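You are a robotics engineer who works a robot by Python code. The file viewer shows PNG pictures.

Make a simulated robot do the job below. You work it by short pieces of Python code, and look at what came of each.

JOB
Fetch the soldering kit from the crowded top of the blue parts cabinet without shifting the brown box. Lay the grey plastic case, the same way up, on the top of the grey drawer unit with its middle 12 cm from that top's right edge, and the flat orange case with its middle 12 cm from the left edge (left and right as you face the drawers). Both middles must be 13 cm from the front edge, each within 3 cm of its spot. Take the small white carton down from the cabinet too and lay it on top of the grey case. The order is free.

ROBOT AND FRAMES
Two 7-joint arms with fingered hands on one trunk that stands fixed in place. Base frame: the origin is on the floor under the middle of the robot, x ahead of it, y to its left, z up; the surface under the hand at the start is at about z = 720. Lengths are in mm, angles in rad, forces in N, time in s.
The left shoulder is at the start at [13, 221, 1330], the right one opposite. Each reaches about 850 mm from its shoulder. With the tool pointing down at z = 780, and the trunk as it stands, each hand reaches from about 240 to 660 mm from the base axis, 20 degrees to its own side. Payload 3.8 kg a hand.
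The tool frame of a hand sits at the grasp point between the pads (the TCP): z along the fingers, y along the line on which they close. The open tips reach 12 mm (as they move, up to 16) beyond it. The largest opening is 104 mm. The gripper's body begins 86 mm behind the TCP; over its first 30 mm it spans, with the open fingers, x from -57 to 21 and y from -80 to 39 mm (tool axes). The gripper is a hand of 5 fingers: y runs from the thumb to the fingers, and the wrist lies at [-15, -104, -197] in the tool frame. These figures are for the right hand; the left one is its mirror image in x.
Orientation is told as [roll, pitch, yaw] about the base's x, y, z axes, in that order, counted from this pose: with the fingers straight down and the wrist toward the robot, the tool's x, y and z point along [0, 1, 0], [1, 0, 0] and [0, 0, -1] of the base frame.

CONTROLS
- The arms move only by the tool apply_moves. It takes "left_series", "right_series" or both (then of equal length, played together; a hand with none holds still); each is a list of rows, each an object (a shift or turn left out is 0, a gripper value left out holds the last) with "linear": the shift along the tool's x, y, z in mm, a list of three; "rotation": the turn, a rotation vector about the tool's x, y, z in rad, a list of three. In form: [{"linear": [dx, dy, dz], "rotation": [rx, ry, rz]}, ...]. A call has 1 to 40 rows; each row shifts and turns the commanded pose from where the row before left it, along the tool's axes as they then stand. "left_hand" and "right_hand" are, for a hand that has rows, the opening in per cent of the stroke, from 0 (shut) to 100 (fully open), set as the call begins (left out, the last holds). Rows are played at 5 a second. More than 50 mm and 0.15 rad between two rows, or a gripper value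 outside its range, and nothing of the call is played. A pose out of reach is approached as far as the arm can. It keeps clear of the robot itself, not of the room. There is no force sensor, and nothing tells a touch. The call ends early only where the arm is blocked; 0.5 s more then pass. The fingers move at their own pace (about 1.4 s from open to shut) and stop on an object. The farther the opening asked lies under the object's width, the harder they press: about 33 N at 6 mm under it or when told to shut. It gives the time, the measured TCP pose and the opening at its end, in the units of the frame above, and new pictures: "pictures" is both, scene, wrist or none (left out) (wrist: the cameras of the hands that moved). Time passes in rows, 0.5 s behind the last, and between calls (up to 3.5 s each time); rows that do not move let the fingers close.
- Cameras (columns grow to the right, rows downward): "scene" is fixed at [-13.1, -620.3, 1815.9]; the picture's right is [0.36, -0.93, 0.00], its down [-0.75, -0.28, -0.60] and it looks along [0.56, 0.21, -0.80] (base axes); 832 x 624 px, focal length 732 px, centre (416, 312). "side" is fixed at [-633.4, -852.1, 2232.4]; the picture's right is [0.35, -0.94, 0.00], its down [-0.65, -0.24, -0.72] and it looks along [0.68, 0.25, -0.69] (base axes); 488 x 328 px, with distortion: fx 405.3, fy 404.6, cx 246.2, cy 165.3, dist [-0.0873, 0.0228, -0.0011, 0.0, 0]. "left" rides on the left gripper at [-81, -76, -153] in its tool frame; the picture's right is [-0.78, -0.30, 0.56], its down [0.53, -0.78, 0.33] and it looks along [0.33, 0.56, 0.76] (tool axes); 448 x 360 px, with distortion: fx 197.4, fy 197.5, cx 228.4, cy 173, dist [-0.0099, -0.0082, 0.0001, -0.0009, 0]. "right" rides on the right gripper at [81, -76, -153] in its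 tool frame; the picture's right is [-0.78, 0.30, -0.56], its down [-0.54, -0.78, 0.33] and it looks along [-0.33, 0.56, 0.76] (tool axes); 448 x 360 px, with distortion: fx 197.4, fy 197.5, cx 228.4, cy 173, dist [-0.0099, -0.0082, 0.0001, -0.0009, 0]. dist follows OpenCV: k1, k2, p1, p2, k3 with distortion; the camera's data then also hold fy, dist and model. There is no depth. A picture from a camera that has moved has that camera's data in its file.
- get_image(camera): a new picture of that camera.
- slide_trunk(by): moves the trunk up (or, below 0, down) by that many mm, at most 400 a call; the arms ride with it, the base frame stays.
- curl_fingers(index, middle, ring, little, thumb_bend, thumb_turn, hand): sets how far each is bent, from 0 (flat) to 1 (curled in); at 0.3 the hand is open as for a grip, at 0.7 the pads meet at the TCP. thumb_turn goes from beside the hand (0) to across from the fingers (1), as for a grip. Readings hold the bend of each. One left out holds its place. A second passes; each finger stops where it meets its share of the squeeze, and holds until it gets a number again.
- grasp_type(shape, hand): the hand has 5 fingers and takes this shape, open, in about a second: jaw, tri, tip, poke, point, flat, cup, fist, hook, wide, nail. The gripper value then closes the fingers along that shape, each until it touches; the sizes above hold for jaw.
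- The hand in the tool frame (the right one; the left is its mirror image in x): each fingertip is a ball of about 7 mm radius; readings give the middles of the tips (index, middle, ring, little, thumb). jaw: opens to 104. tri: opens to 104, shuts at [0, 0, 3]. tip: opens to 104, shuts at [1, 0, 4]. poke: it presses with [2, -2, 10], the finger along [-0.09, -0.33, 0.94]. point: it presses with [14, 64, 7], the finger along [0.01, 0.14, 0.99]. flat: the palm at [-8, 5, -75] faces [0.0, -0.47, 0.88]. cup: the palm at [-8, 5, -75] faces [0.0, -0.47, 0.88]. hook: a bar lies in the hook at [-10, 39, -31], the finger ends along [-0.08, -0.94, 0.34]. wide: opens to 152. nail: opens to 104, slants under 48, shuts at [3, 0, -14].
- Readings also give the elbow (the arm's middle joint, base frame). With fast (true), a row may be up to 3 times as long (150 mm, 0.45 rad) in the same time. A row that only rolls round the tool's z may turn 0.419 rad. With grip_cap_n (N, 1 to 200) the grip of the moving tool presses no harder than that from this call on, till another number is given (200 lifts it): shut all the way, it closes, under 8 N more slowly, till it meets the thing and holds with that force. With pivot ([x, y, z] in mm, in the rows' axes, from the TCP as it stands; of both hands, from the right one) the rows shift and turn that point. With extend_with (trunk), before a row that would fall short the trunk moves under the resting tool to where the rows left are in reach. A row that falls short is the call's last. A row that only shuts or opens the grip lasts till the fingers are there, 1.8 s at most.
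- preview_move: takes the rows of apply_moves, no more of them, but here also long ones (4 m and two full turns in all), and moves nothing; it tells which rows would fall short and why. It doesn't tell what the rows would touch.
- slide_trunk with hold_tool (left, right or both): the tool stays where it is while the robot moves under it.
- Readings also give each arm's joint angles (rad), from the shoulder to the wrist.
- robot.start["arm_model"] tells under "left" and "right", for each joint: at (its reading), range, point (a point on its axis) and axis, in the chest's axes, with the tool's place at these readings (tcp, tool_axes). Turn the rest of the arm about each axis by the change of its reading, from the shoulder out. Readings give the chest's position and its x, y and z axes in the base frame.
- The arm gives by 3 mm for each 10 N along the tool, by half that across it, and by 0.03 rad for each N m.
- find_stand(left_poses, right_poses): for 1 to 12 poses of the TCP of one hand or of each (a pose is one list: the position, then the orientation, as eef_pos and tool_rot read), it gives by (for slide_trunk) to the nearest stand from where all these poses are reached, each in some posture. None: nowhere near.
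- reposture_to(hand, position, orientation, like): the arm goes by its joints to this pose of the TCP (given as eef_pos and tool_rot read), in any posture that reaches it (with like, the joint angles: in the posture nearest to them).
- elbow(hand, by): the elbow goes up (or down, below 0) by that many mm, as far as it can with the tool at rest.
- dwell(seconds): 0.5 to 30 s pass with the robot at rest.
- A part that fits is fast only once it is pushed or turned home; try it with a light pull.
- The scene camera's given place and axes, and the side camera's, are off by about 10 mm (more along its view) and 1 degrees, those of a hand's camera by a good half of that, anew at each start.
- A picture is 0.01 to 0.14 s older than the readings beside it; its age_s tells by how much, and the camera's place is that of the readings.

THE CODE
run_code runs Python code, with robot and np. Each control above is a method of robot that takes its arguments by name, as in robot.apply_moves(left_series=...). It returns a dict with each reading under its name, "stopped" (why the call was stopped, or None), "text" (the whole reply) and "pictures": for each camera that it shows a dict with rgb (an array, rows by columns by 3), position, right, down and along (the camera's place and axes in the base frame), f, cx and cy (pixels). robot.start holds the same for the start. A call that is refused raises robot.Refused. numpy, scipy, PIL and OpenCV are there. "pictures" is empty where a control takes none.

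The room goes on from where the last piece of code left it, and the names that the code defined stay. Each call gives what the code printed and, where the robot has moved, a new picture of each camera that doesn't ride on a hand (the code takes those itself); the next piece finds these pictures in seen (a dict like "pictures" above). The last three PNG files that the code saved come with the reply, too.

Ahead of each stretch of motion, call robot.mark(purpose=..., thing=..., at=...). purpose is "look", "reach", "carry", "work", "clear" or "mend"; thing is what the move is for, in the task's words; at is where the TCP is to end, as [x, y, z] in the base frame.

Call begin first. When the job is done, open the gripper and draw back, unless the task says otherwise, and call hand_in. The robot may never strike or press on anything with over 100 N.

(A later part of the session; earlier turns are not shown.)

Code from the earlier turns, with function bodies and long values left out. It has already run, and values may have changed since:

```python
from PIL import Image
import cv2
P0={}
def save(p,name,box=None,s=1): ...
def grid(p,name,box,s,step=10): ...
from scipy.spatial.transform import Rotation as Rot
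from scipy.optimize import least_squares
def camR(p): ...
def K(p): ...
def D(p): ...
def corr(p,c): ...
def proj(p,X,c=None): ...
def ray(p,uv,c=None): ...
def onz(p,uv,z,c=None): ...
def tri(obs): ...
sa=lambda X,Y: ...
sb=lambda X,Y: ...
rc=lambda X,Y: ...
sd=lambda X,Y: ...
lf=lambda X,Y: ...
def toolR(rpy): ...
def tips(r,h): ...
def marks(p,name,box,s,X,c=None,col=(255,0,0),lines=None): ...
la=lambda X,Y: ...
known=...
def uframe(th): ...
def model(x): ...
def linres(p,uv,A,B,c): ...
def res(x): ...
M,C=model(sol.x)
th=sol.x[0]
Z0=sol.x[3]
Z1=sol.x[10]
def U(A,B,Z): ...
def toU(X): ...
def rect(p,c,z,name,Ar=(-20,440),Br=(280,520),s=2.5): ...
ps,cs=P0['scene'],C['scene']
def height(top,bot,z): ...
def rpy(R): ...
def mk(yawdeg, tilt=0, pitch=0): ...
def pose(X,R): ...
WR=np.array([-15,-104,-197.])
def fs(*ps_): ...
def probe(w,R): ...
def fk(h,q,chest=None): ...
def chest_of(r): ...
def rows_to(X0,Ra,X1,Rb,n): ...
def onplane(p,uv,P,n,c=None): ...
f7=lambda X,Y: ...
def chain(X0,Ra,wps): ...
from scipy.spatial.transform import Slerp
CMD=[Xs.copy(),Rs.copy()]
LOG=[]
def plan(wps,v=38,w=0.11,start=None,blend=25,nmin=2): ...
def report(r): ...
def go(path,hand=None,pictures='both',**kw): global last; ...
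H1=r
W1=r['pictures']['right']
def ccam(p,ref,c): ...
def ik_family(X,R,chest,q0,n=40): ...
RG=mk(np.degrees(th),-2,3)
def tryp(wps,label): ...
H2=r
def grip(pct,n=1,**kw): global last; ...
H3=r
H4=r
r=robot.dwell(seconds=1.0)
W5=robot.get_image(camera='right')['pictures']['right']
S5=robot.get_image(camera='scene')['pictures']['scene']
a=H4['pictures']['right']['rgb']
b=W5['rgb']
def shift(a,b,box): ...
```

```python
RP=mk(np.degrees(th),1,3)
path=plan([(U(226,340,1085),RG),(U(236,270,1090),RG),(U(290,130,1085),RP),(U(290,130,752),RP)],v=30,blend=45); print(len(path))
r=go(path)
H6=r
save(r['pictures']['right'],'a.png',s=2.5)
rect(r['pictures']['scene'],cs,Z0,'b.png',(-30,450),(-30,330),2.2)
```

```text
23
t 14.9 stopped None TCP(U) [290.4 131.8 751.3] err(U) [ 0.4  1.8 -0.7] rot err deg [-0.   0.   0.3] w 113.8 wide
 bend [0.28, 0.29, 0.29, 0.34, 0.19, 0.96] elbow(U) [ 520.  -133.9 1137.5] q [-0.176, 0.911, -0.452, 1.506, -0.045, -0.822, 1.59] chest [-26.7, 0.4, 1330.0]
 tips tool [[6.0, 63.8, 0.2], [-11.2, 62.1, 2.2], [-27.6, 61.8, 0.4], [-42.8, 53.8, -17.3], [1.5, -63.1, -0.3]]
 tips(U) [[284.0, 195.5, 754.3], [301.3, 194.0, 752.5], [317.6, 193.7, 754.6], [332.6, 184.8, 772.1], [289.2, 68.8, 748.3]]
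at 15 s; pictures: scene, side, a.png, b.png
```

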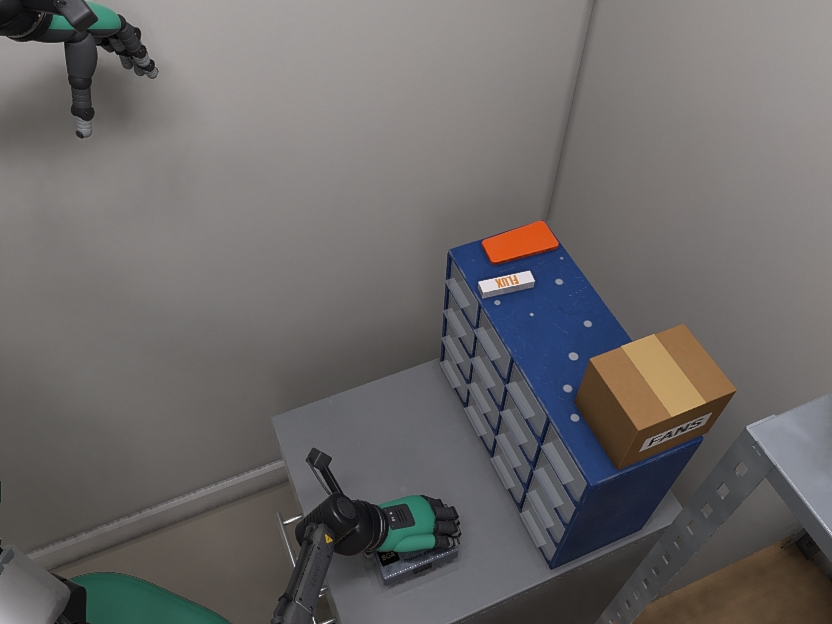

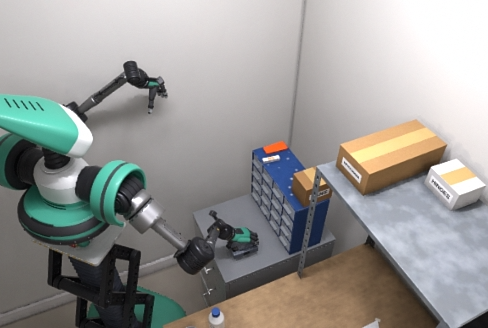

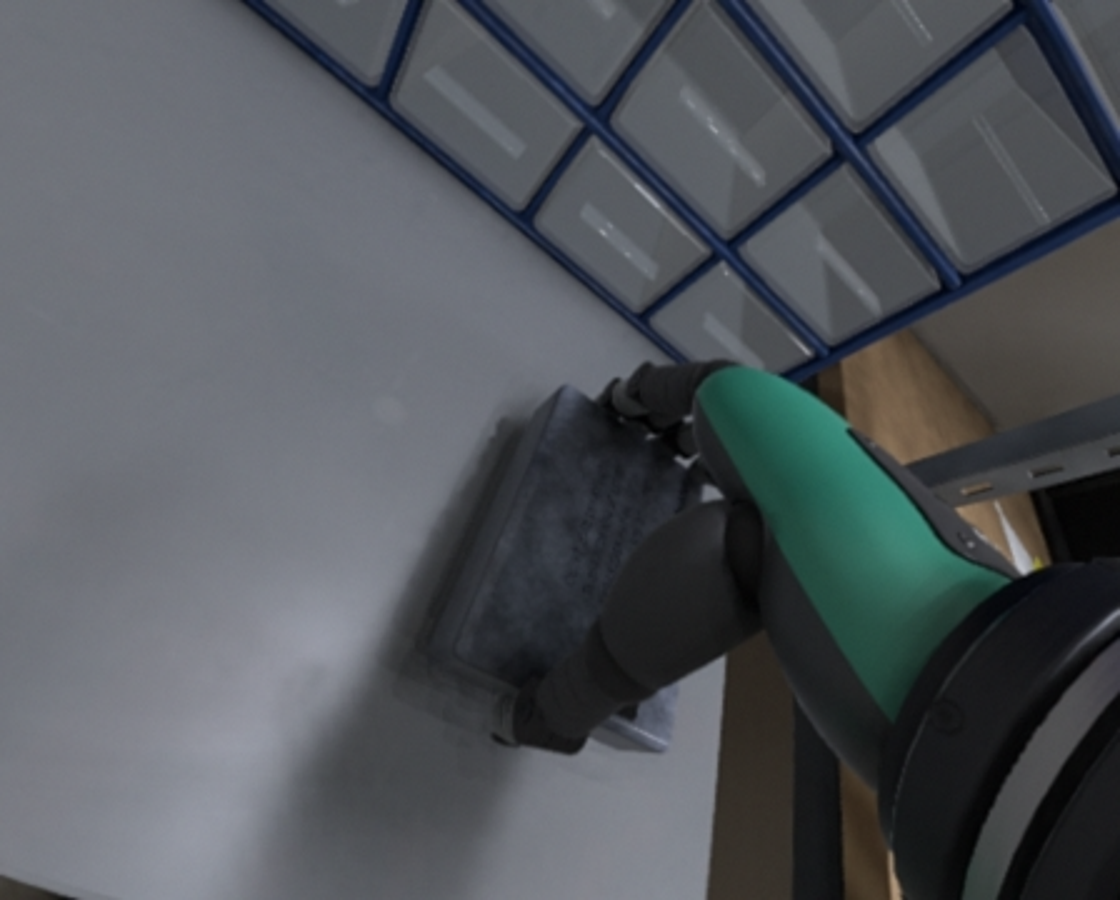

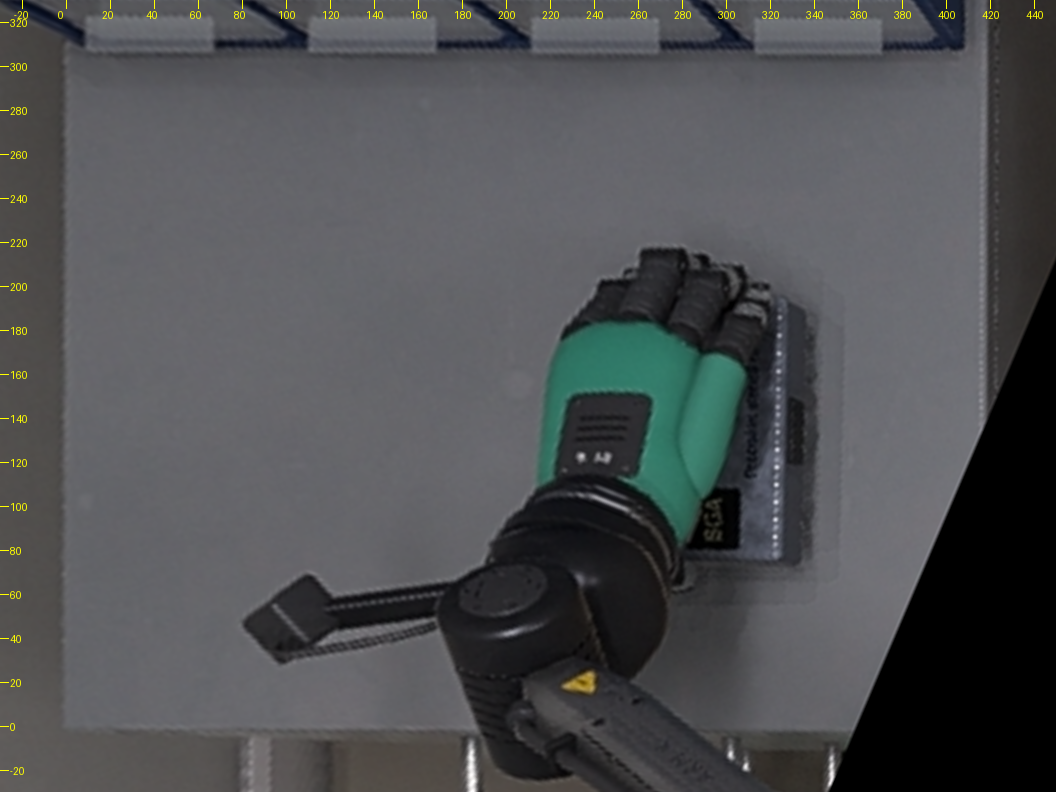

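```python
r=go(plan([(U(290,128,735),RP)],v=7))
H7=r
a=H6['pictures']['right']['rgb'];b=r['pictures']['right']['rgb']
Image.fromarray(np.hstack([a[120:340,130:300],b[120:340,130:300]])).resize((1360,880),Image.BICUBIC).save('a.png')
grid(r['pictures']['scene'],'b.png',(340,480,500,610),6)
```

```text
t 16.1 stopped None TCP(U) [289.9 127.8 737. ] err(U) [-0.1 -0.2  2. ] rot err deg [-0.2 -0.1  0.3] w 113.6 wide
 bend [0.28, 0.29, 0.29, 0.34, 0.19, 0.96] elbow(U) [ 512.4 -142.1 1128.7] q [-0.166, 0.869, -0.461, 1.454, -0.087, -0.796, 1.6] chest [-26.7, 0.5, 1330.0]
 tips tool [[6.0, 63.8, 0.2], [-11.2, 62.1, 2.2], [-27.6, 61.8, 0.4], [-43.4, 53.6, -17.1], [1.1, -63.1, -1.5]]
 tips(U) [[283.5, 191.5, 740.3], [300.8, 190.0, 738.5], [317.1, 189.6, 740.6], [332.7, 180.5, 757.9], [289.1, 64.7, 734.9]]
at 16 s; pictures: scene, side, a.png, b.png
```

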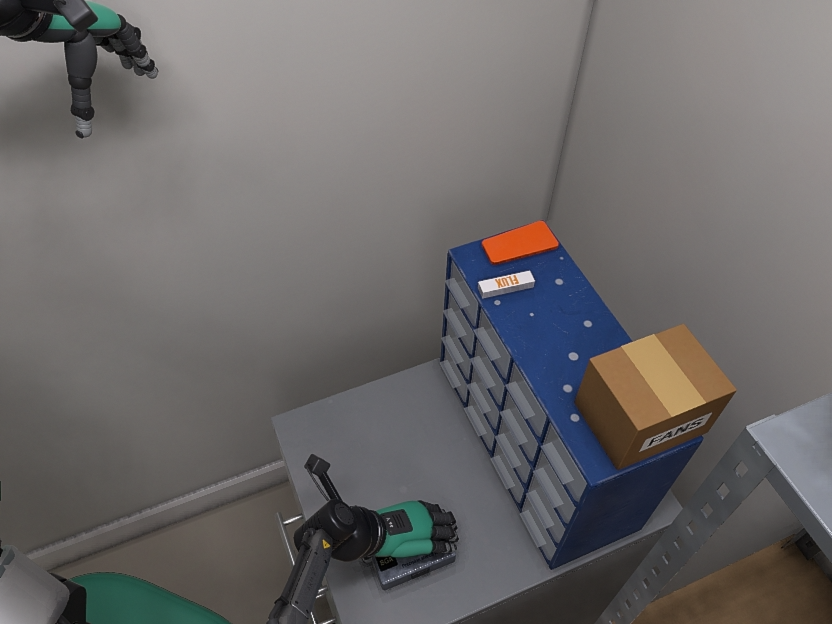

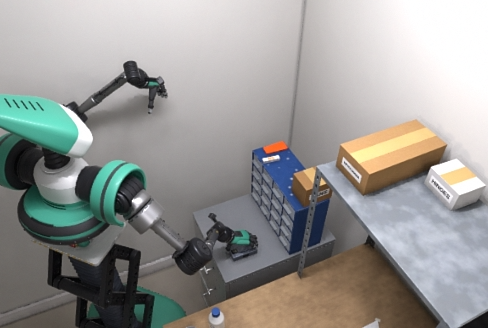

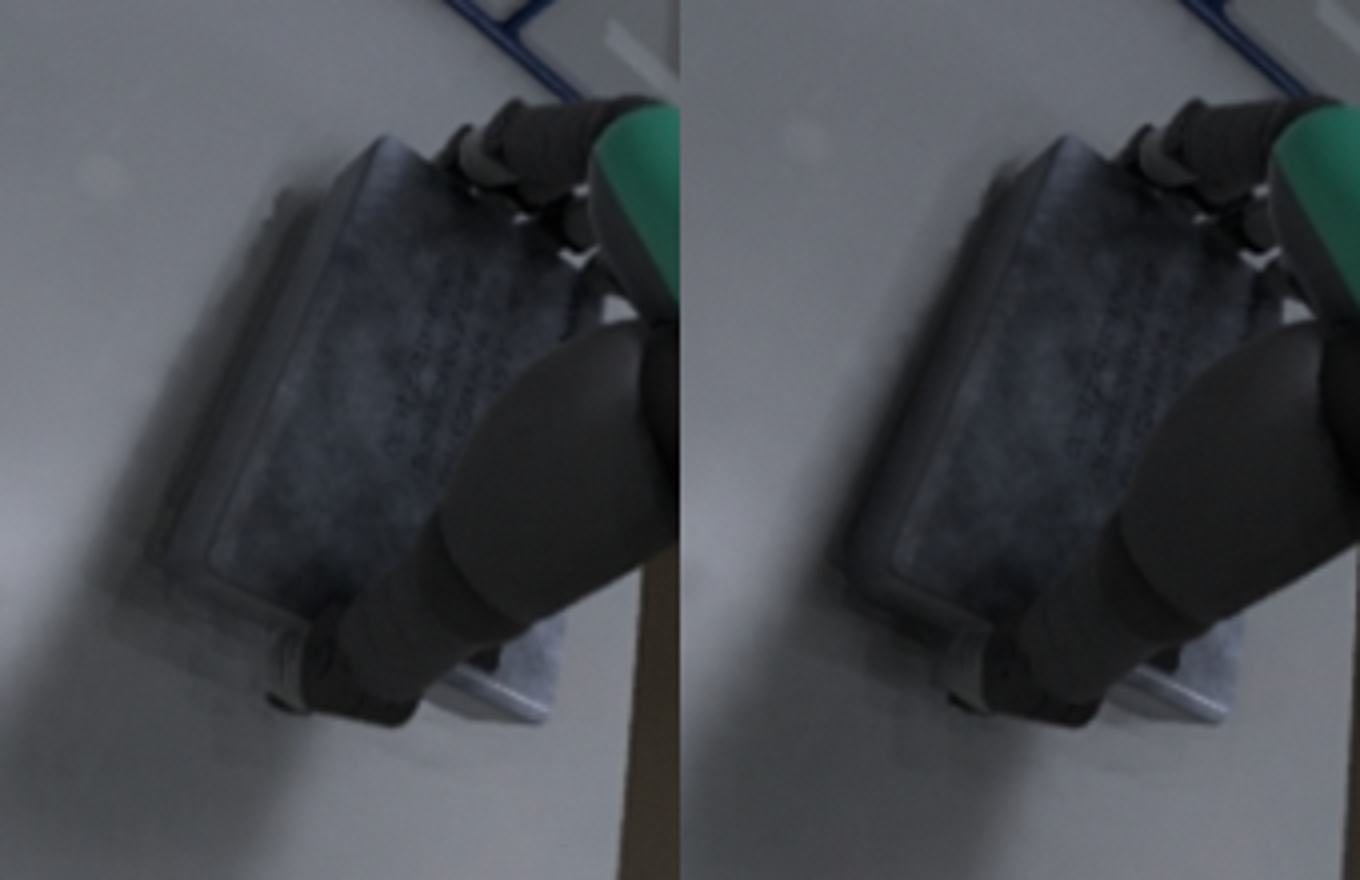

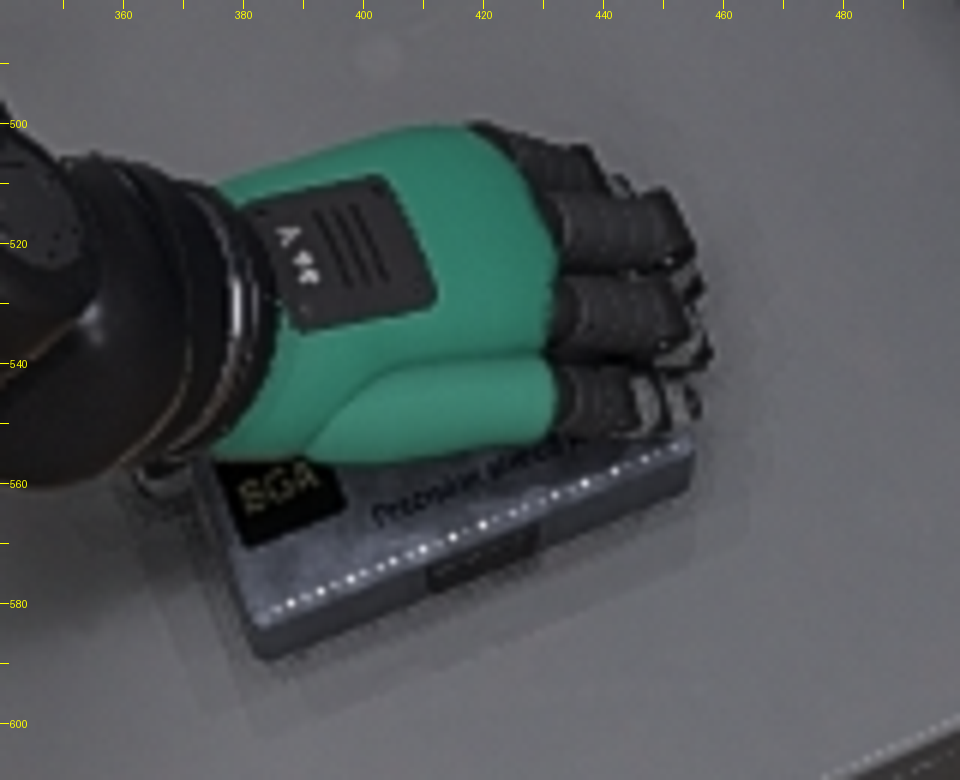

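```python
robot.mark(purpose='clear',thing='grey plastic case',at=U(285,135,820).tolist())
r=grip(92)
r=go(plan([(U(290,128,785),RP),(U(280,138,825),RP)],v=25,blend=15))
H8=r
save(r['pictures']['right'],'a.png',s=2.5)
np.set_printoptions(precision=2)
yw=np.degrees(th)+90
for X,R in [(U(105,355,1030),mk(yw-7,35)),(U(42,408,1030),mk(yw,50)),(U(298,130,760),mk(yw-7,35)),(U(120,130,732),mk(yw,50))]:
    print('--',np.linalg.norm(X+R@WR-[13,-221,1330]))
    for q,e in ik_family(X,R,chest_of(last),last['right_joint angles'],16): print(q,e.round())
np.set_printoptions(precision=1)
```

```text
t 17.7 stopped None TCP(U) [289.9 128.6 736.3] err(U) [-0.1  0.6  1.3] rot err deg [-0.2  0.   0.4] w 139.2 wide
 bend [0.19, 0.2, 0.18, 0.09, 0.0, 1.0] elbow(U) [ 512.9 -142.3 1129.4] q [-0.164, 0.867, -0.463, 1.452, -0.086, -0.796, 1.599] chest [-26.7, 0.6, 1330.0]
 tips tool [[5.5, 76.8, -8.5], [-11.2, 77.2, -7.6], [-28.0, 76.6, -10.8], [-42.5, 70.5, -29.8], [0.1, -78.1, -9.4]]
 tips(U) [[283.7, 204.8, 748.8], [300.4, 205.3, 748.3], [317.1, 204.6, 751.8], [331.3, 197.6, 770.7], [290.2, 50.1, 741.5]]
t 19.6 stopped None TCP(U) [281.2 137.2 823.8] err(U) [ 1.2 -0.8 -1.2] rot err deg [-0.1  0.1  0.3] w 139.2 wide
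 bend [0.19, 0.2, 0.18, 0.08, 0.0, 1.0] elbow(U) [ 542.2 -116.9 1181.2] q [-0.244, 1.079, -0.367, 1.742, 0.11, -0.958, 1.569] chest [-26.6, 0.4, 1330.4]
 tips tool [[5.5, 76.8, -8.5], [-11.2, 77.2, -7.6], [-28.0, 76.6, -10.8], [-43.7, 71.8, -31.8], [0.1, -78.1, -9.4]]
 tips(U) [[275.0, 213.4, 836.2], [291.7, 214.0, 835.6], [308.5, 213.3, 839.1], [323.8, 207.5, 860.2], [281.4, 58.7, 829.1]]
-- 567.1414251889885
[ 0.73  0.33  0.37  1.05  0.42 -1.08 -1.43] [ 287.  -69. 1144.]
[ 0.71  0.73 -0.27  1.05 -2.23  0.86  2.05] [ 371.  -36. 1178.]
[ 1.01  0.01  1.04  1.05 -0.13 -1.14 -1.85] [ 194.  -87. 1186.]
[ 0.76  0.82 -0.46  1.05  1.02 -0.79 -1.03] [ 385.  -28. 1195.]
[ 0.79  0.85 -0.54  1.05  1.07 -0.76 -1.  ] [ 389.  -25. 1203.]
[ 1.12 -0.04  1.23  1.05  2.86  1.12  1.17] [ 176.  -86. 1209.]
[ 1.29 -0.08  1.52  1.05 -0.49 -1.06 -2.13] [ 161.  -82. 1247.]
[ 1.42  1.03 -1.74  1.05 -1.48  0.4   2.27] [ 399.    2. 1297.]
[ 1.75  0.94 -2.34  1.05  2.2  -0.23 -1.07] [ 377.    6. 1341.]
-- 612.8944671217865
[ 1.    0.55 -0.44  0.56  1.1  -0.53 -1.62] [ 294.  -25. 1212.]
[ 1.    0.56 -0.47  0.56 -2.02  0.52  1.53] [ 295.  -24. 1213.]
[ 1.11  0.17  0.97  0.56  0.06 -0.73 -2.12] [ 222.  -50. 1216.]
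[ 1.03  0.59 -0.6   0.56  1.22 -0.49 -1.58] [ 299.  -21. 1218.]
[ 1.03  0.59 -0.61  0.56  1.23 -0.49 -1.58] [ 300.  -21. 1218.]
[ 1.03  0.6  -0.62  0.56  1.24 -0.49 -1.58] [ 300.  -20. 1219.]
[ 1.24  0.12  1.41  0.56 -0.27 -0.72 -2.3 ] [ 207.  -49. 1238.]
[1.24 0.12 1.42 0.56 2.86 0.72 0.83] [ 207.  -49. 1239.]
[ 1.27  0.11  1.5   0.56 -0.34 -0.71 -2.34] [ 206.  -48. 1244.]
[ 1.29  0.7  -1.58  0.56 -1.06  0.28  1.51] [ 308.   -5. 1261.]
[ 1.32  0.7  -1.69  0.56 -0.92  0.26  1.47] [ 307.   -4. 1266.]
[ 1.52  0.62 -2.39  0.56 -2.86 -0.21 -2.31] [ 289.   -3. 1294.]
[ 1.54  0.61 -2.46  0.56 -2.72 -0.22 -2.39] [ 286.   -3. 1296.]
-- 503.47824530278615
[ 0.22 -0.24  1.28  1.45  0.62 -1.12 -2.42] [ 274. -268. 1048.]
[ 0.39 -0.28  1.49  1.45  0.49 -1.19 -2.55] [ 241. -245. 1063.]
[ 0.52 -0.28  1.66  1.45  0.39 -1.24 -2.67] [ 219. -223. 1077.]
[-0.46  0.63  0.1   1.45 -1.87  0.26  1.61] [ 533. -221. 1107.]
[-0.43  0.92 -0.22  1.45  0.14 -0.04 -0.08] [ 552. -163. 1153.]
[-0.43  0.92 -0.23  1.45 -0.04 -0.04  0.11] [ 552. -162. 1154.]
[-0.35  1.05 -0.43  1.45 -1.21 -0.13  1.43] [ 550. -133. 1175.]
[ 1.14  0.07  2.49  1.45 -0.24 -1.29  2.96] [ 205.  -80. 1185.]
[ 2.9   2.01  2.51  1.45  1.87  0.21 -1.53] [ 545. -113. 1190.]
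[ 0.42  1.27 -1.53  1.45 -1.21 -0.44  1.85] [ 512.  -63. 1225.]
[ 1.04  1.18 -2.35  1.45 -1.1  -0.62  2.01] [ 469.  -30. 1246.]
-- 551.5617682464078
[-0.01 -0.03  0.37  1.16  1.17 -0.33 -2.46] [ 342. -270. 1037.]
[ 0.04 -0.13  0.54  1.16  1.11 -0.42 -2.58] [ 314. -279. 1040.]
[-0.06  0.28 -0.07  1.16 -2.2   0.07  1.38] [ 402. -225. 1047.]
[-0.05  0.33 -0.14  1.16  0.38 -0.04 -1.12] [ 410. -215. 1051.]
[-0.05  0.37 -0.21  1.16  2.61  0.05  3.  ] [ 416. -206. 1055.]
[ 0.24 -0.34  1.    1.16  0.91 -0.64 -2.85] [ 244. -281. 1058.]
[ 0.16  0.68 -0.83  1.16 -1.17 -0.33  1.04] [ 434. -129. 1096.]
[ 0.21  0.71 -0.93  1.16 -1.14 -0.37  1.09] [ 432. -119. 1102.]
[ 0.22  0.72 -0.96  1.16 -1.13 -0.39  1.1 ] [ 431. -116. 1104.]
[ 0.49  0.8  -1.43  1.16 -1.01 -0.55  1.3 ] [ 413.  -78. 1132.]
[ 0.95  0.7  -2.26  1.16 -0.73 -0.79  1.63] [ 347.  -38. 1175.]
at 20 s; pictures: scene, side, a.png
```

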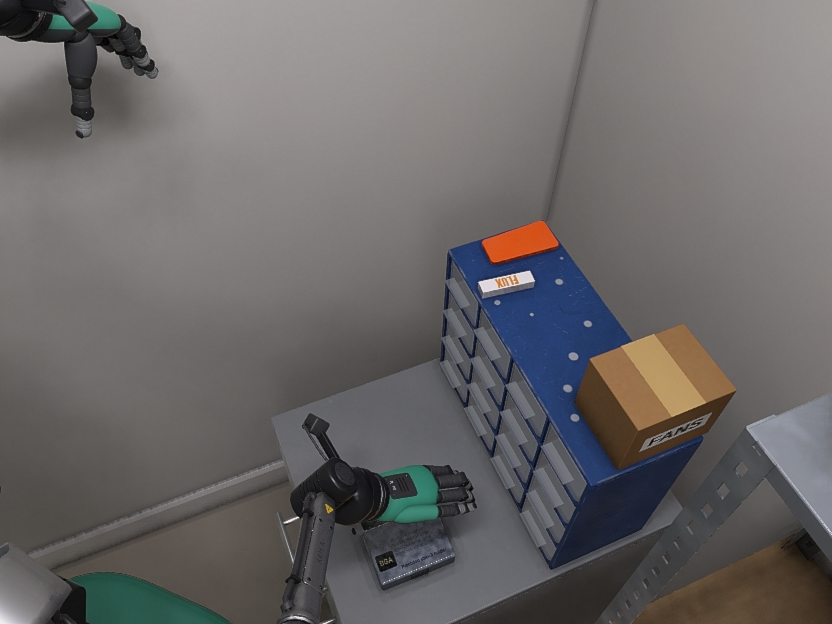

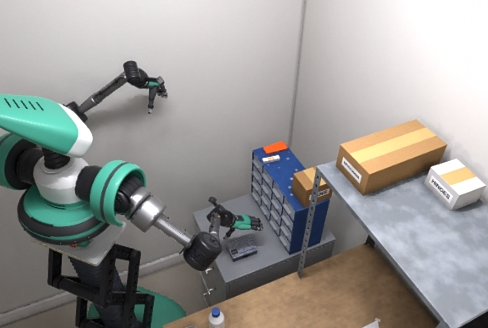

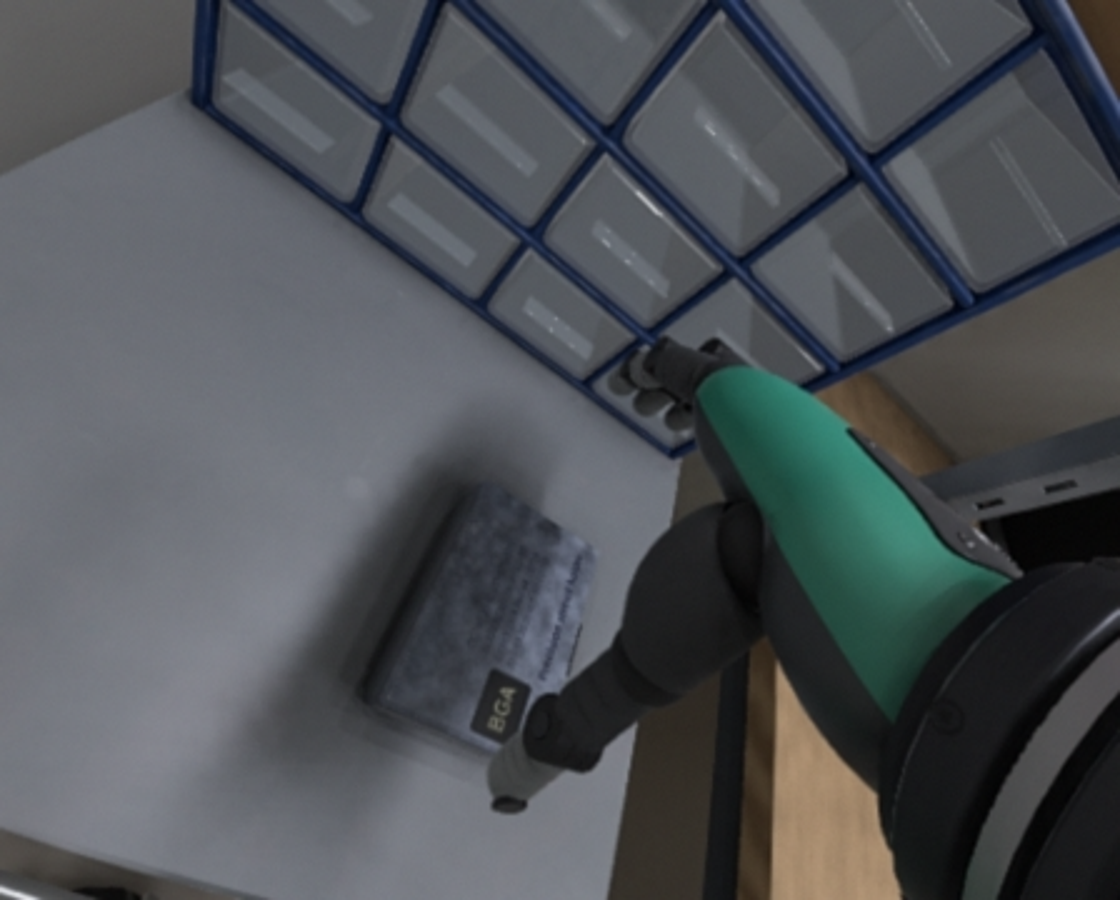

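```python
S8=robot.get_image(camera='scene')['pictures']['scene']; W8=H8['pictures']['right']
i1=rect(S8,cs,Z0+28,None,(220,440),(-20,220),3);i2=rect(W8,C['right'],Z0+28,None,(220,440),(-20,220),3)
Image.fromarray(np.hstack([np.array(i1),np.array(i2)])).save('a.png')
i1=rect(S8,cs,Z1+14,None,(70,140),(300,410),7);i2=rect(H2['pictures']['right'],C['right'],Z1+14,None,(70,140),(300,410),7);i3=rect(W1,C['right'],Z1+14,None,(70,140),(300,410),7)
Image.fromarray(np.hstack([np.array(i1),np.array(i2),np.array(i3)])).save('b.png')
def pv(path,label=''):
    rows=chain(*CMD,path); print(label,len(rows),robot.preview_move(right_series=rows[:40])['text'].split('\n')[0][:250])
for tilt in [30,35,40]:
    RC=mk(yw-7,tilt); Rm=Slerp([0,1],Rot.from_matrix([CMD[1],RC]))(0.65).as_matrix()
    p=plan([(U(170,200,1040),Rm),(U(110,310,1085),RC),(U(105,355,1030),RC)],v=45,w=0.14,blend=50)
    p2=plan([(U(107,345,1070),RC),(U(200,200,1060),mk(yw,tilt)),(U(298,130,830),mk(yw,tilt)),(U(298,130,760),mk(yw,tilt))],v=45,start=p[-1],blend=50)
    pv(p+p2,tilt)
```

```text
30 30 every row is in reach
35 30 every row is in reach
40 31 every row is in reach
at 20 s; pictures: scene, side, a.png, b.png
```

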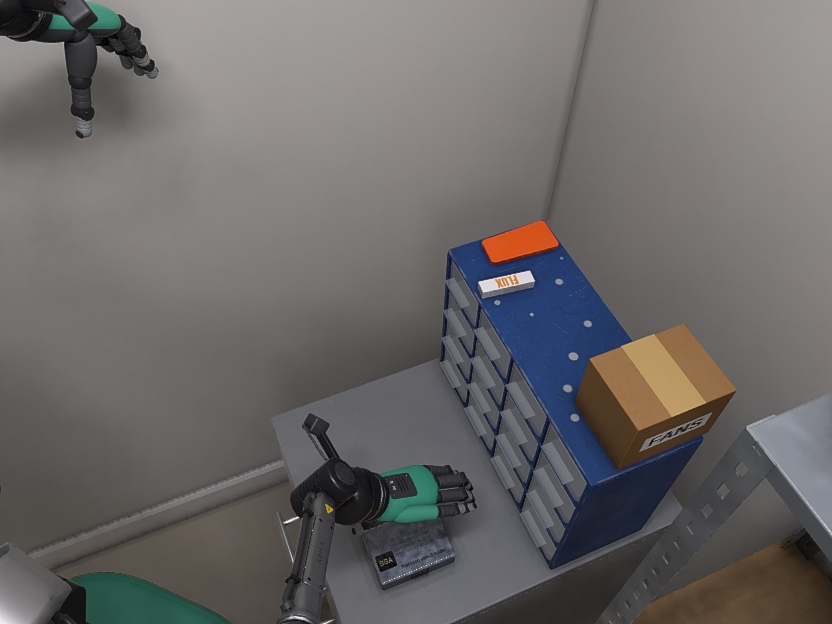

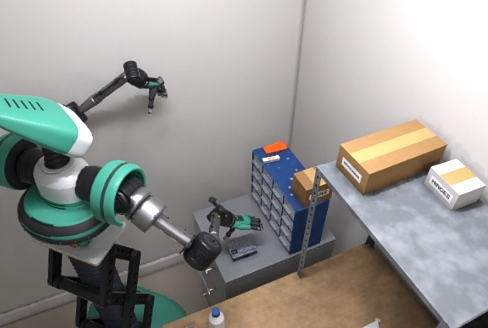

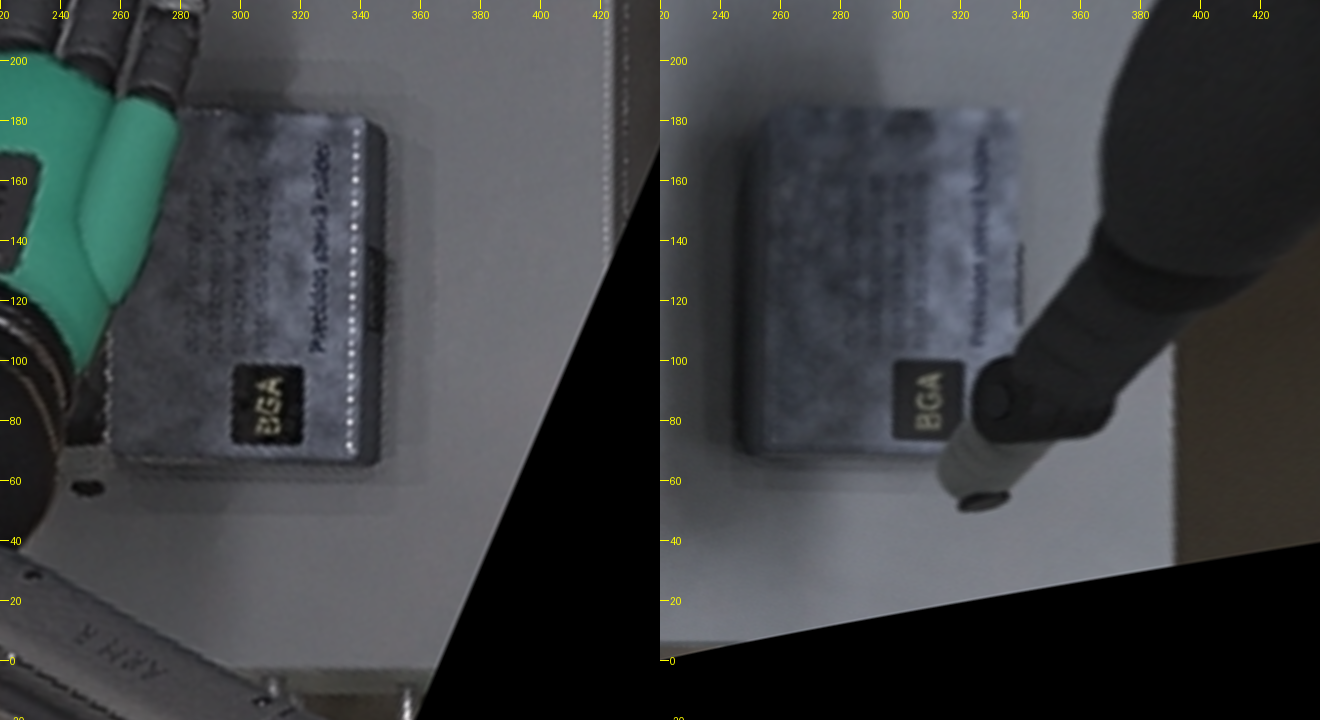

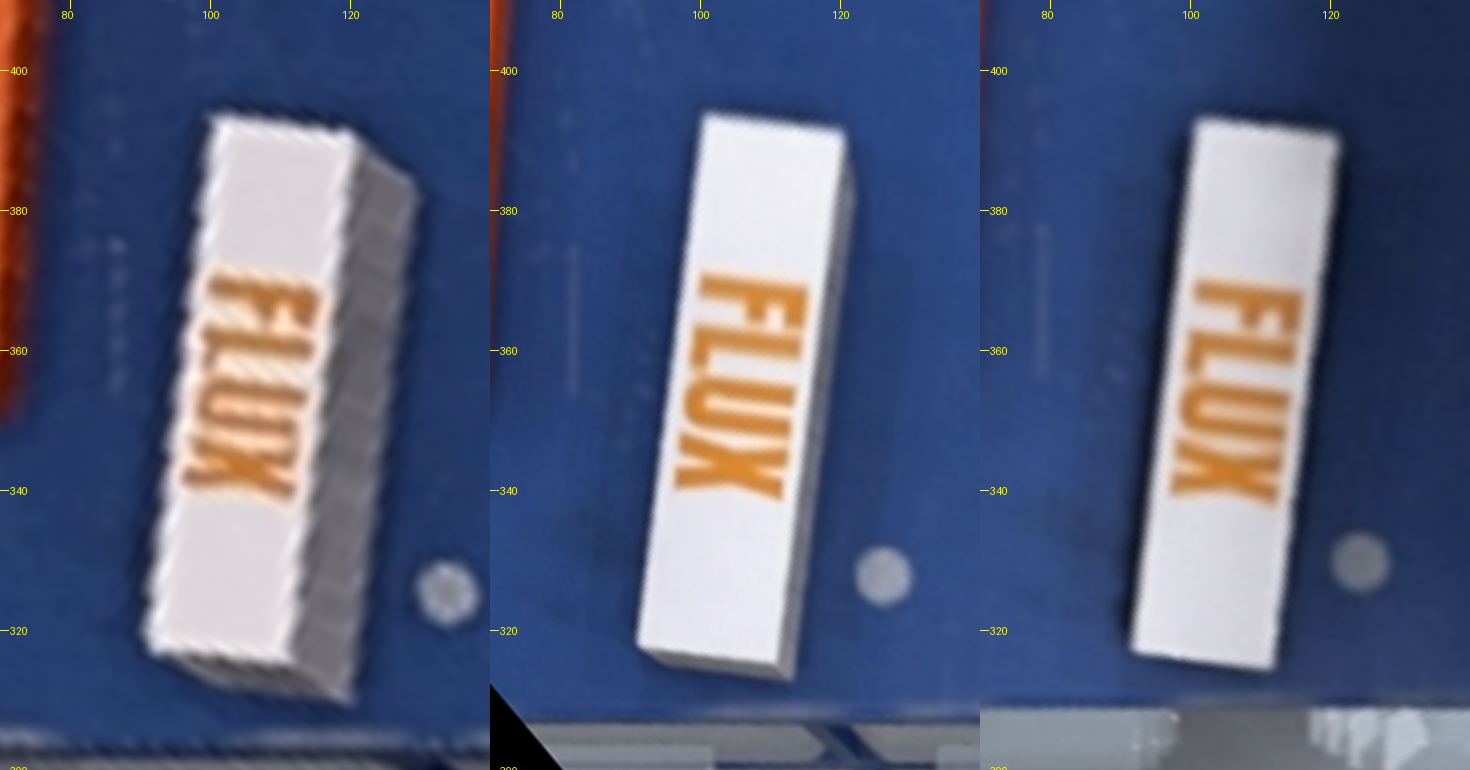

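```python
RC=mk(yw-7,35); Rm=Slerp([0,1],Rot.from_matrix([CMD[1],RC]))(0.65).as_matrix()
robot.mark(purpose='reach',thing='small white carton',at=U(106,353,1032).tolist())
r=robot.grasp_type(shape='tip',hand='right'); report(r)
path=plan([(U(170,190,1050),Rm),(U(108,315,1085),RC),(U(105,349,1062),RC)],v=40,w=0.13,blend=50); print(len(path))
r=go(path,hand=42)
H9=r
save(r['pictures']['right'],'a.png',s=2.5)
grid(r['pictures']['scene'],'b.png',(430,170,630,350),5.5)
```

```text
t 20.5 stopped None TCP(U) [281.5 137.2 823.7] err(U) [ 1.5 -0.8 -1.3] rot err deg [-0.2  0.   0.3] w 93.0 tip
 bend [0.31, 0.89, 0.92, 0.92, 0.33, 0.97] elbow(U) [ 542.2 -116.9 1181.2] q [-0.244, 1.079, -0.367, 1.742, 0.11, -0.958, 1.569] chest [-26.6, 0.5, 1330.4]
 tips tool [[0.7, 57.8, 1.3], [-9.1, -1.7, -42.8], [-25.6, -7.1, -51.4], [-36.6, -7.8, -55.4], [-0.2, -60.3, 1.4]]
 tips(U) [[280.4, 195.0, 825.5], [289.7, 133.3, 866.5], [306.1, 127.5, 875.1], [317.0, 126.6, 879.3], [282.1, 77.1, 819.1]]
16
t 24.6 stopped None TCP(U) [ 106.2  348.5 1061.6] err(U) [ 1.2 -0.5 -0.4] rot err deg [-0.  -0.2 -0.1] w 43.1 tip
 bend [0.53, 0.93, 0.95, 0.96, 0.53, 1.0] elbow(U) [ 402.9  -17.6 1217. ] q [0.815, 0.913, -0.585, 1.134, 1.079, -0.805, -0.922] chest [-26.8, 0.3, 1330.4]
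 tips tool [[0.0, 28.2, 3.6], [-9.3, -4.4, -46.7], [-24.5, -6.8, -55.2], [-37.5, -7.8, -61.7], [-0.3, -29.9, 2.5]]
 tips(U) [[78.5, 354.0, 1058.7], [108.3, 328.9, 1105.1], [111.7, 336.0, 1120.8], [113.5, 342.8, 1133.6], [136.1, 346.5, 1059.7]]
at 25 s; pictures: scene, side, a.png, b.png
```

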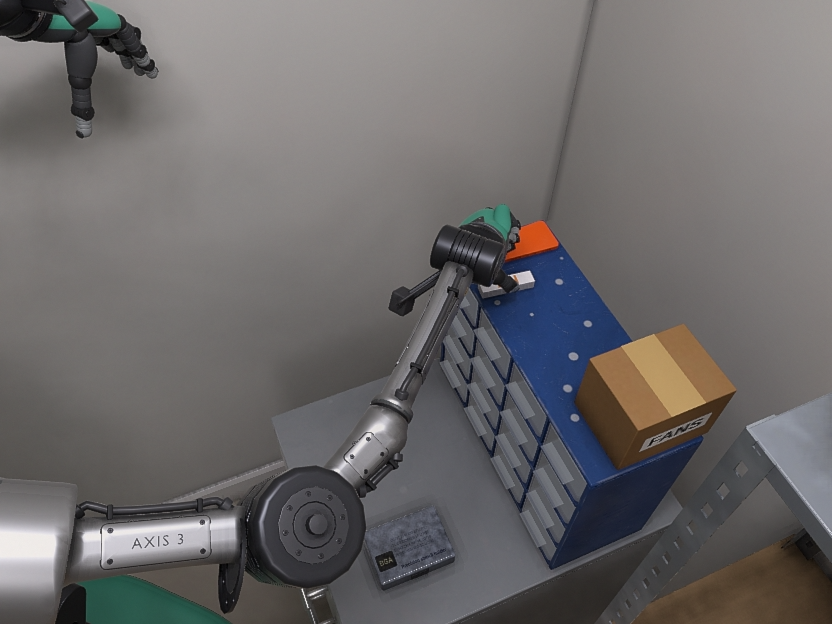

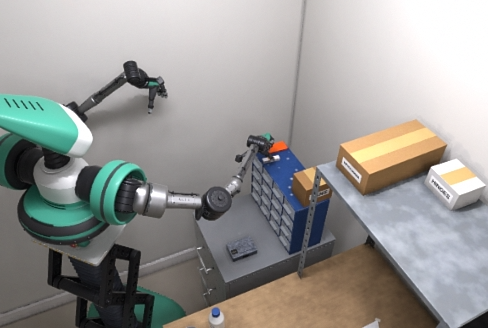

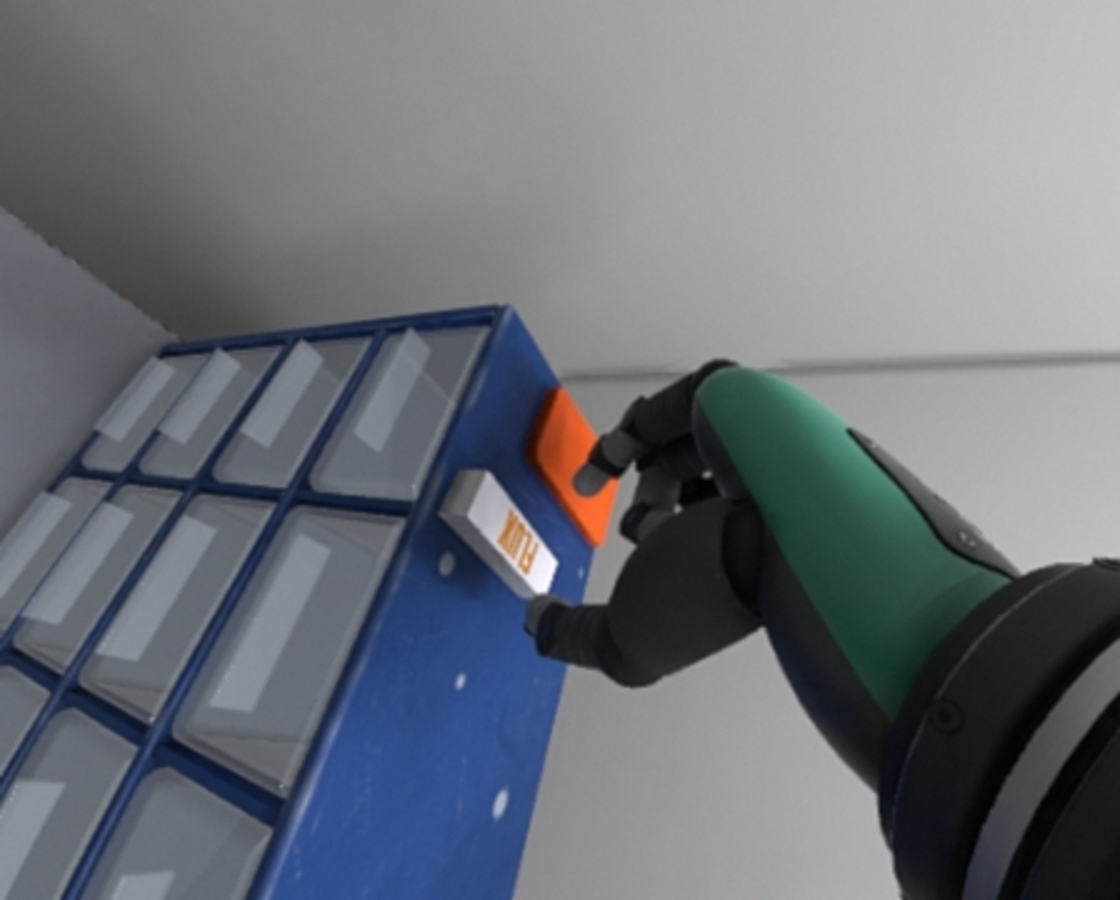

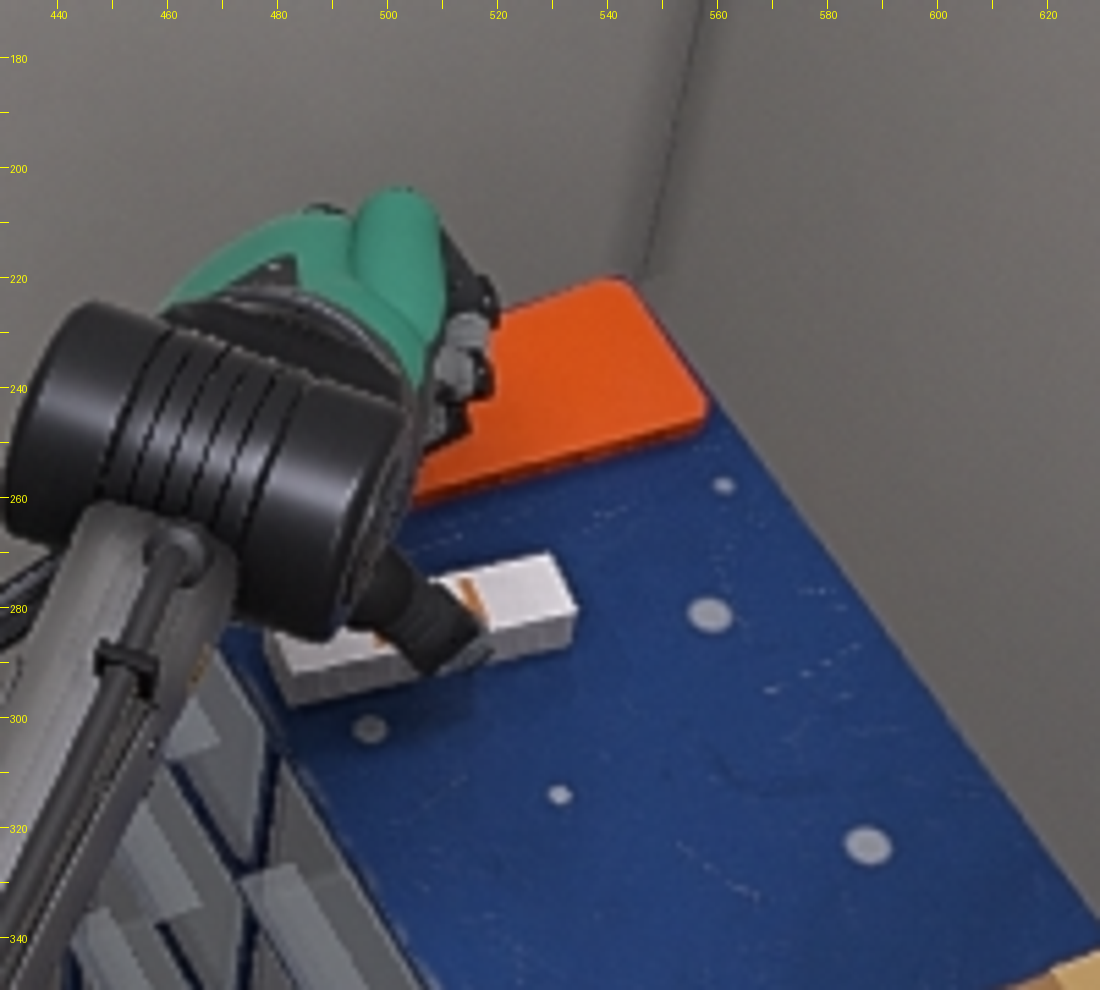

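```python
spotU={'s1':(125,331),'s2':(88,455),'s6':(125,429),'s7':(161,365),'s3':(243,383),'s4':(283,351),'s5':(323,337)}
spotU['s8']=tuple(toU(onz(ps,(430+868/5.5-.5,170+845/5.5-.5),Z1,cs))[:2]); print(spotU['s8'])
def findspot(p,c,AB):
    uv=proj(p,U(AB[0],AB[1],Z1),c)[0]; u,v=int(round(uv[0])),int(round(uv[1])); h=9
    if not(h<u<p['rgb'].shape[1]-h and h<v<p['rgb'].shape[0]-h): return None
    w=p['rgb'][v-h:v+h+1,u-h:u+h+1].astype(float); g=w[...,0]; bg=np.median(g); bl=np.median(w[...,2]-w[...,0])
    if bl<25: return None
    m=(g-bg>0.4*(g[h-3:h+4,h-3:h+4].max()-bg)).astype(np.uint8)
    if g[h-3:h+4,h-3:h+4].max()-bg<25: return None
    n,lab,st,ce=cv2.connectedComponentsWithStats(m)
    k=1+np.argmin(np.linalg.norm(ce[1:]-h,axis=1)); 
    if np.linalg.norm(ce[k]-h)>4 or st[k,0]==0 or st[k,1]==0 or st[k,0]+st[k,2]>2*h or st[k,1]+st[k,3]>2*h: return None
    mk_=cv2.dilate((lab==k).astype(np.uint8),np.ones((3,3))); ww=np.clip(g-bg,0,None)*mk_; yy,xx=np.mgrid[-h:h+1,-h:h+1]
    return np.array([u+(ww*xx).sum()/ww.sum(),v+(ww*yy).sum()/ww.sum()])
views=[('right',P0['right']),('right',W1),('right',H2['pictures']['right']),('right',W5),('right',H9['pictures']['right']),('scene',S8)]
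def collect(views):
    obs=[]
    for i,(cn,p) in enumerate(views):
        for n,AB in spotU.items():
            uv=findspot(p,C[cn],AB)
            if uv is not None: obs.append((i,n,uv))
    return obs
obs=collect(views)
for i,n,uv in obs: print(i,n,uv,uv-proj(views[i][1],U(*spotU[n],Z1),C[views[i][0]])[0])
def tipsmark(r,name,box=(190,150,290,280),s=8,c=None):
    marks(r['pictures']['right'],name,box,s,tips(r,'right')[[0,4]],C['right'] if c is None else c)
tipsmark(H9,'a.png')
```

```text
(np.float64(204.5425157444182), np.float64(427.93910946140113))
0 s1 [232.1 152.1] [-0.1 -0. ]
0 s6 [255.9 149. ] [-0.1  0.2]
0 s3 [260.7 188.2] [0.  0.4]
0 s4 [258.4 204. ] [-0.1 -0.3]
1 s1 [134.1 271.8] [0.5 0.6]
1 s2 [159.  162.9] [0.  0.4]
1 s6 [175.9 191.9] [0.3 0.2]
1 s7 [180.9 252.4] [1.  0.4]
1 s5 [284.7 323.6] [0.9 0.1]
2 s1 [107.4 209.1] [ 0.4 -0.5]
2 s2 [145.8  95.8] [-0.1 -0.1]
2 s6 [165.5 130.1] [ 0.3 -0.2]
2 s7 [169.4 195.8] [ 1.  -0.3]
2 s5 [291.1 289.2] [ 1.  -0.3]
3 s1 [104.4 217.9] [-0.2  0.4]
3 s2 [139.8 113. ] [-0.2  0. ]
3 s6 [157.6 144.4] [0.2 0.1]
3 s7 [159.8 204.6] [0.5 0.3]
3 s5 [271.  287.3] [ 0.6 -0.2]
4 s1 [178.1 225.5] [-0.2  1.4]
4 s2 [231.9 228.8] [0.1 0.4]
4 s7 [183.7 272.1] [-0.  2.]
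4 s8 [199.7 321.1] [0.2 1.6]
5 s1 [496.9 302.2] [ 0.3 -0.2]
5 s2 [561.2 257.8] [-0.1  0.1]
5 s6 [558.7 281.3] [0.2 0.1]
5 s7 [531.3 314.1] [0.4 0.1]
5 s3 [573.  355.9] [-0.2  0.2]
5 s4 [567.1 387.9] [-0.3 -0.1]
5 s5 [574.3 417.3] [ 0.2 -0.2]
5 s8 [587.4 323.3] [0.  0.2]
at 25 s; pictures: a.png
```

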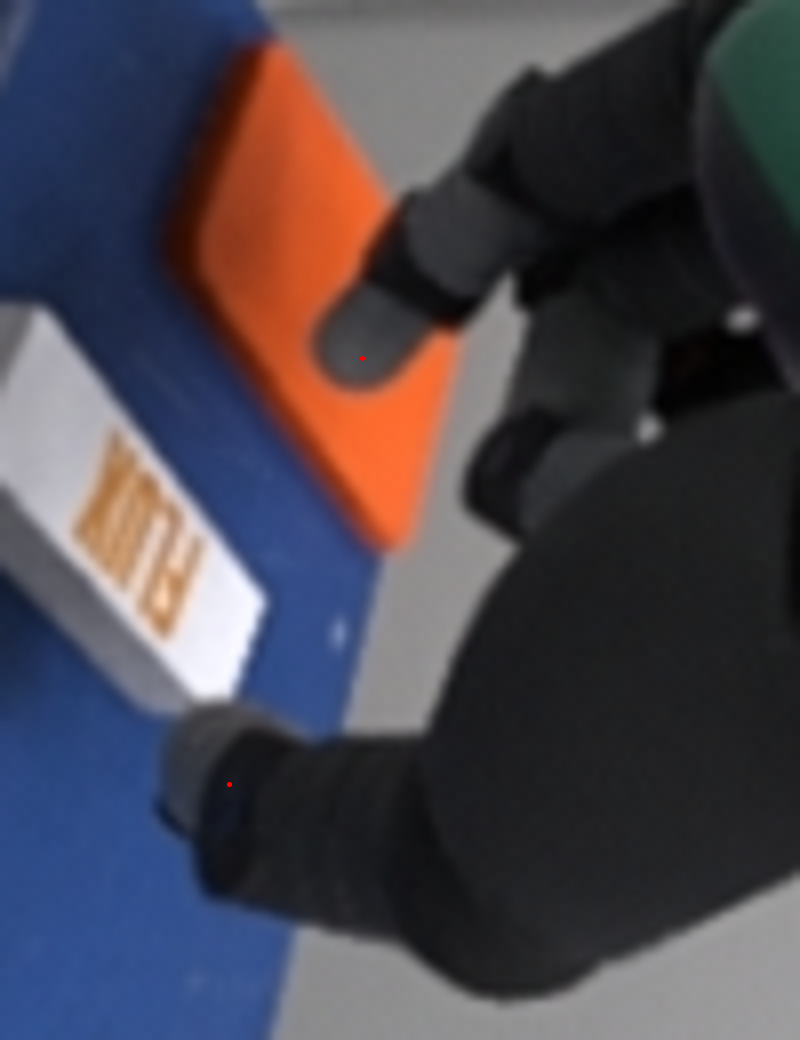

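```python
f8=lambda X,Y:(190+X/8-.5,150+Y/8-.5)
f25=lambda X,Y:(X/2.5-.5,Y/2.5-.5)
tipobs=[(H9,0,f8(362,343),1.2),(H9,4,f8(222,765),1.5),(H1,4,f25(514,779),1.5),(H1,0,f25(622,381),1.5)]
def refine(views,obs,tipobs):
    names=list(spotU)
    def f(x):
        cr=x[:6]; csn=x[6:12]; z=x[12]; r=[]
        for i,n,uv in obs:
            k=names.index(n); cn,p=views[i]
            c=(cr+x[29+6*i:35+6*i]) if cn=='right' else csn
            r+=list((proj(p,U(x[13+2*k],x[14+2*k],z),c)[0]-uv)/0.3)
        for rr,k,uv,s in tipobs: r+=list((proj(rr['pictures']['right'],tips(rr,'right')[k],cr)[0]-uv)/s)
        for c,X,uv,s in known:
            if c=='scene': r+=list((proj(P0[c],X,csn)[0]-uv)/s)
        r+=list((cr-C['right'])/[3,3,5,.005,.005,.005])+list((csn-C['scene'])/[4,4,7,.004,.004,.004])
        r+=list(x[29:]/np.tile([.4,.4,.4,.0015,.0015,.0015],len(views)))
        return np.array(r)
    x0=np.r_[C['right'],C['scene'],Z1,np.array([spotU[n] for n in names]).ravel(),np.zeros(6*len(views))]
    s=least_squares(f,x0,x_scale='jac'); cov=np.linalg.inv(s.jac.T@s.jac)
    print('cost',s.cost,'z',s.x[12],'+-',np.sqrt(cov[12,12]),'cr',s.x[:3],np.degrees(s.x[3:6]))
    print('dspots',s.x[13:29]-x0[13:29])
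    for rr,k,uv,sg in tipobs: print(proj(rr['pictures']['right'],tips(rr,'right')[k],s.x[:6])[0]-uv)
    return s.x
xr=refine(views,obs,tipobs)
```

```text
cost 6.73230072225549 z 1021.6061034419185 +- 1.0579715943133732 cr [ 2.3 -3.4 -9.6] [-0.9  0.2 -0.7]
dspots [ 1.6 -0.6  1.8 -1.7  1.8 -1.2  1.9 -0.6  1.5 -1.4  0.6 -1.1  0.6 -0.4  1.4 -1.2]
[-1.   1.1]
[-0.1  1.4]
[0.4 0. ]
[-0.7  1.8]
at 25 s; pictures: none, as the robot has not moved
```

```python
CR2=xr[:6]; CS2=xr[6:12]; Z1b=xr[12]
r=go(plan([(U(106,351.5,1034.8),RC)],v=12))
H10=r
tipsmark(r,'a.png',c=CR2)
```

```text
t 25.8 stopped None TCP(U) [ 105.8  352.6 1035.2] err(U) [-0.2  1.1  0.4] rot err deg [-0.  -0.2 -0.1] w 43.1 tip
 bend [0.53, 0.93, 0.95, 0.96, 0.53, 1.0] elbow(U) [ 392.4  -24.5 1206.6] q [0.794, 0.881, -0.586, 1.079, 1.086, -0.752, -0.962] chest [-26.6, 0.4, 1330.4]
 tips tool [[0.0, 28.2, 3.6], [-9.3, -4.4, -46.7], [-24.5, -6.8, -55.2], [-37.5, -7.8, -61.7], [-0.3, -29.9, 2.5]]
 tips(U) [[78.0, 358.1, 1032.3], [107.8, 332.9, 1078.7], [111.2, 340.1, 1094.4], [113.0, 346.8, 1107.2], [135.6, 350.5, 1033.3]]
at 26 s; pictures: scene, side, a.png
```

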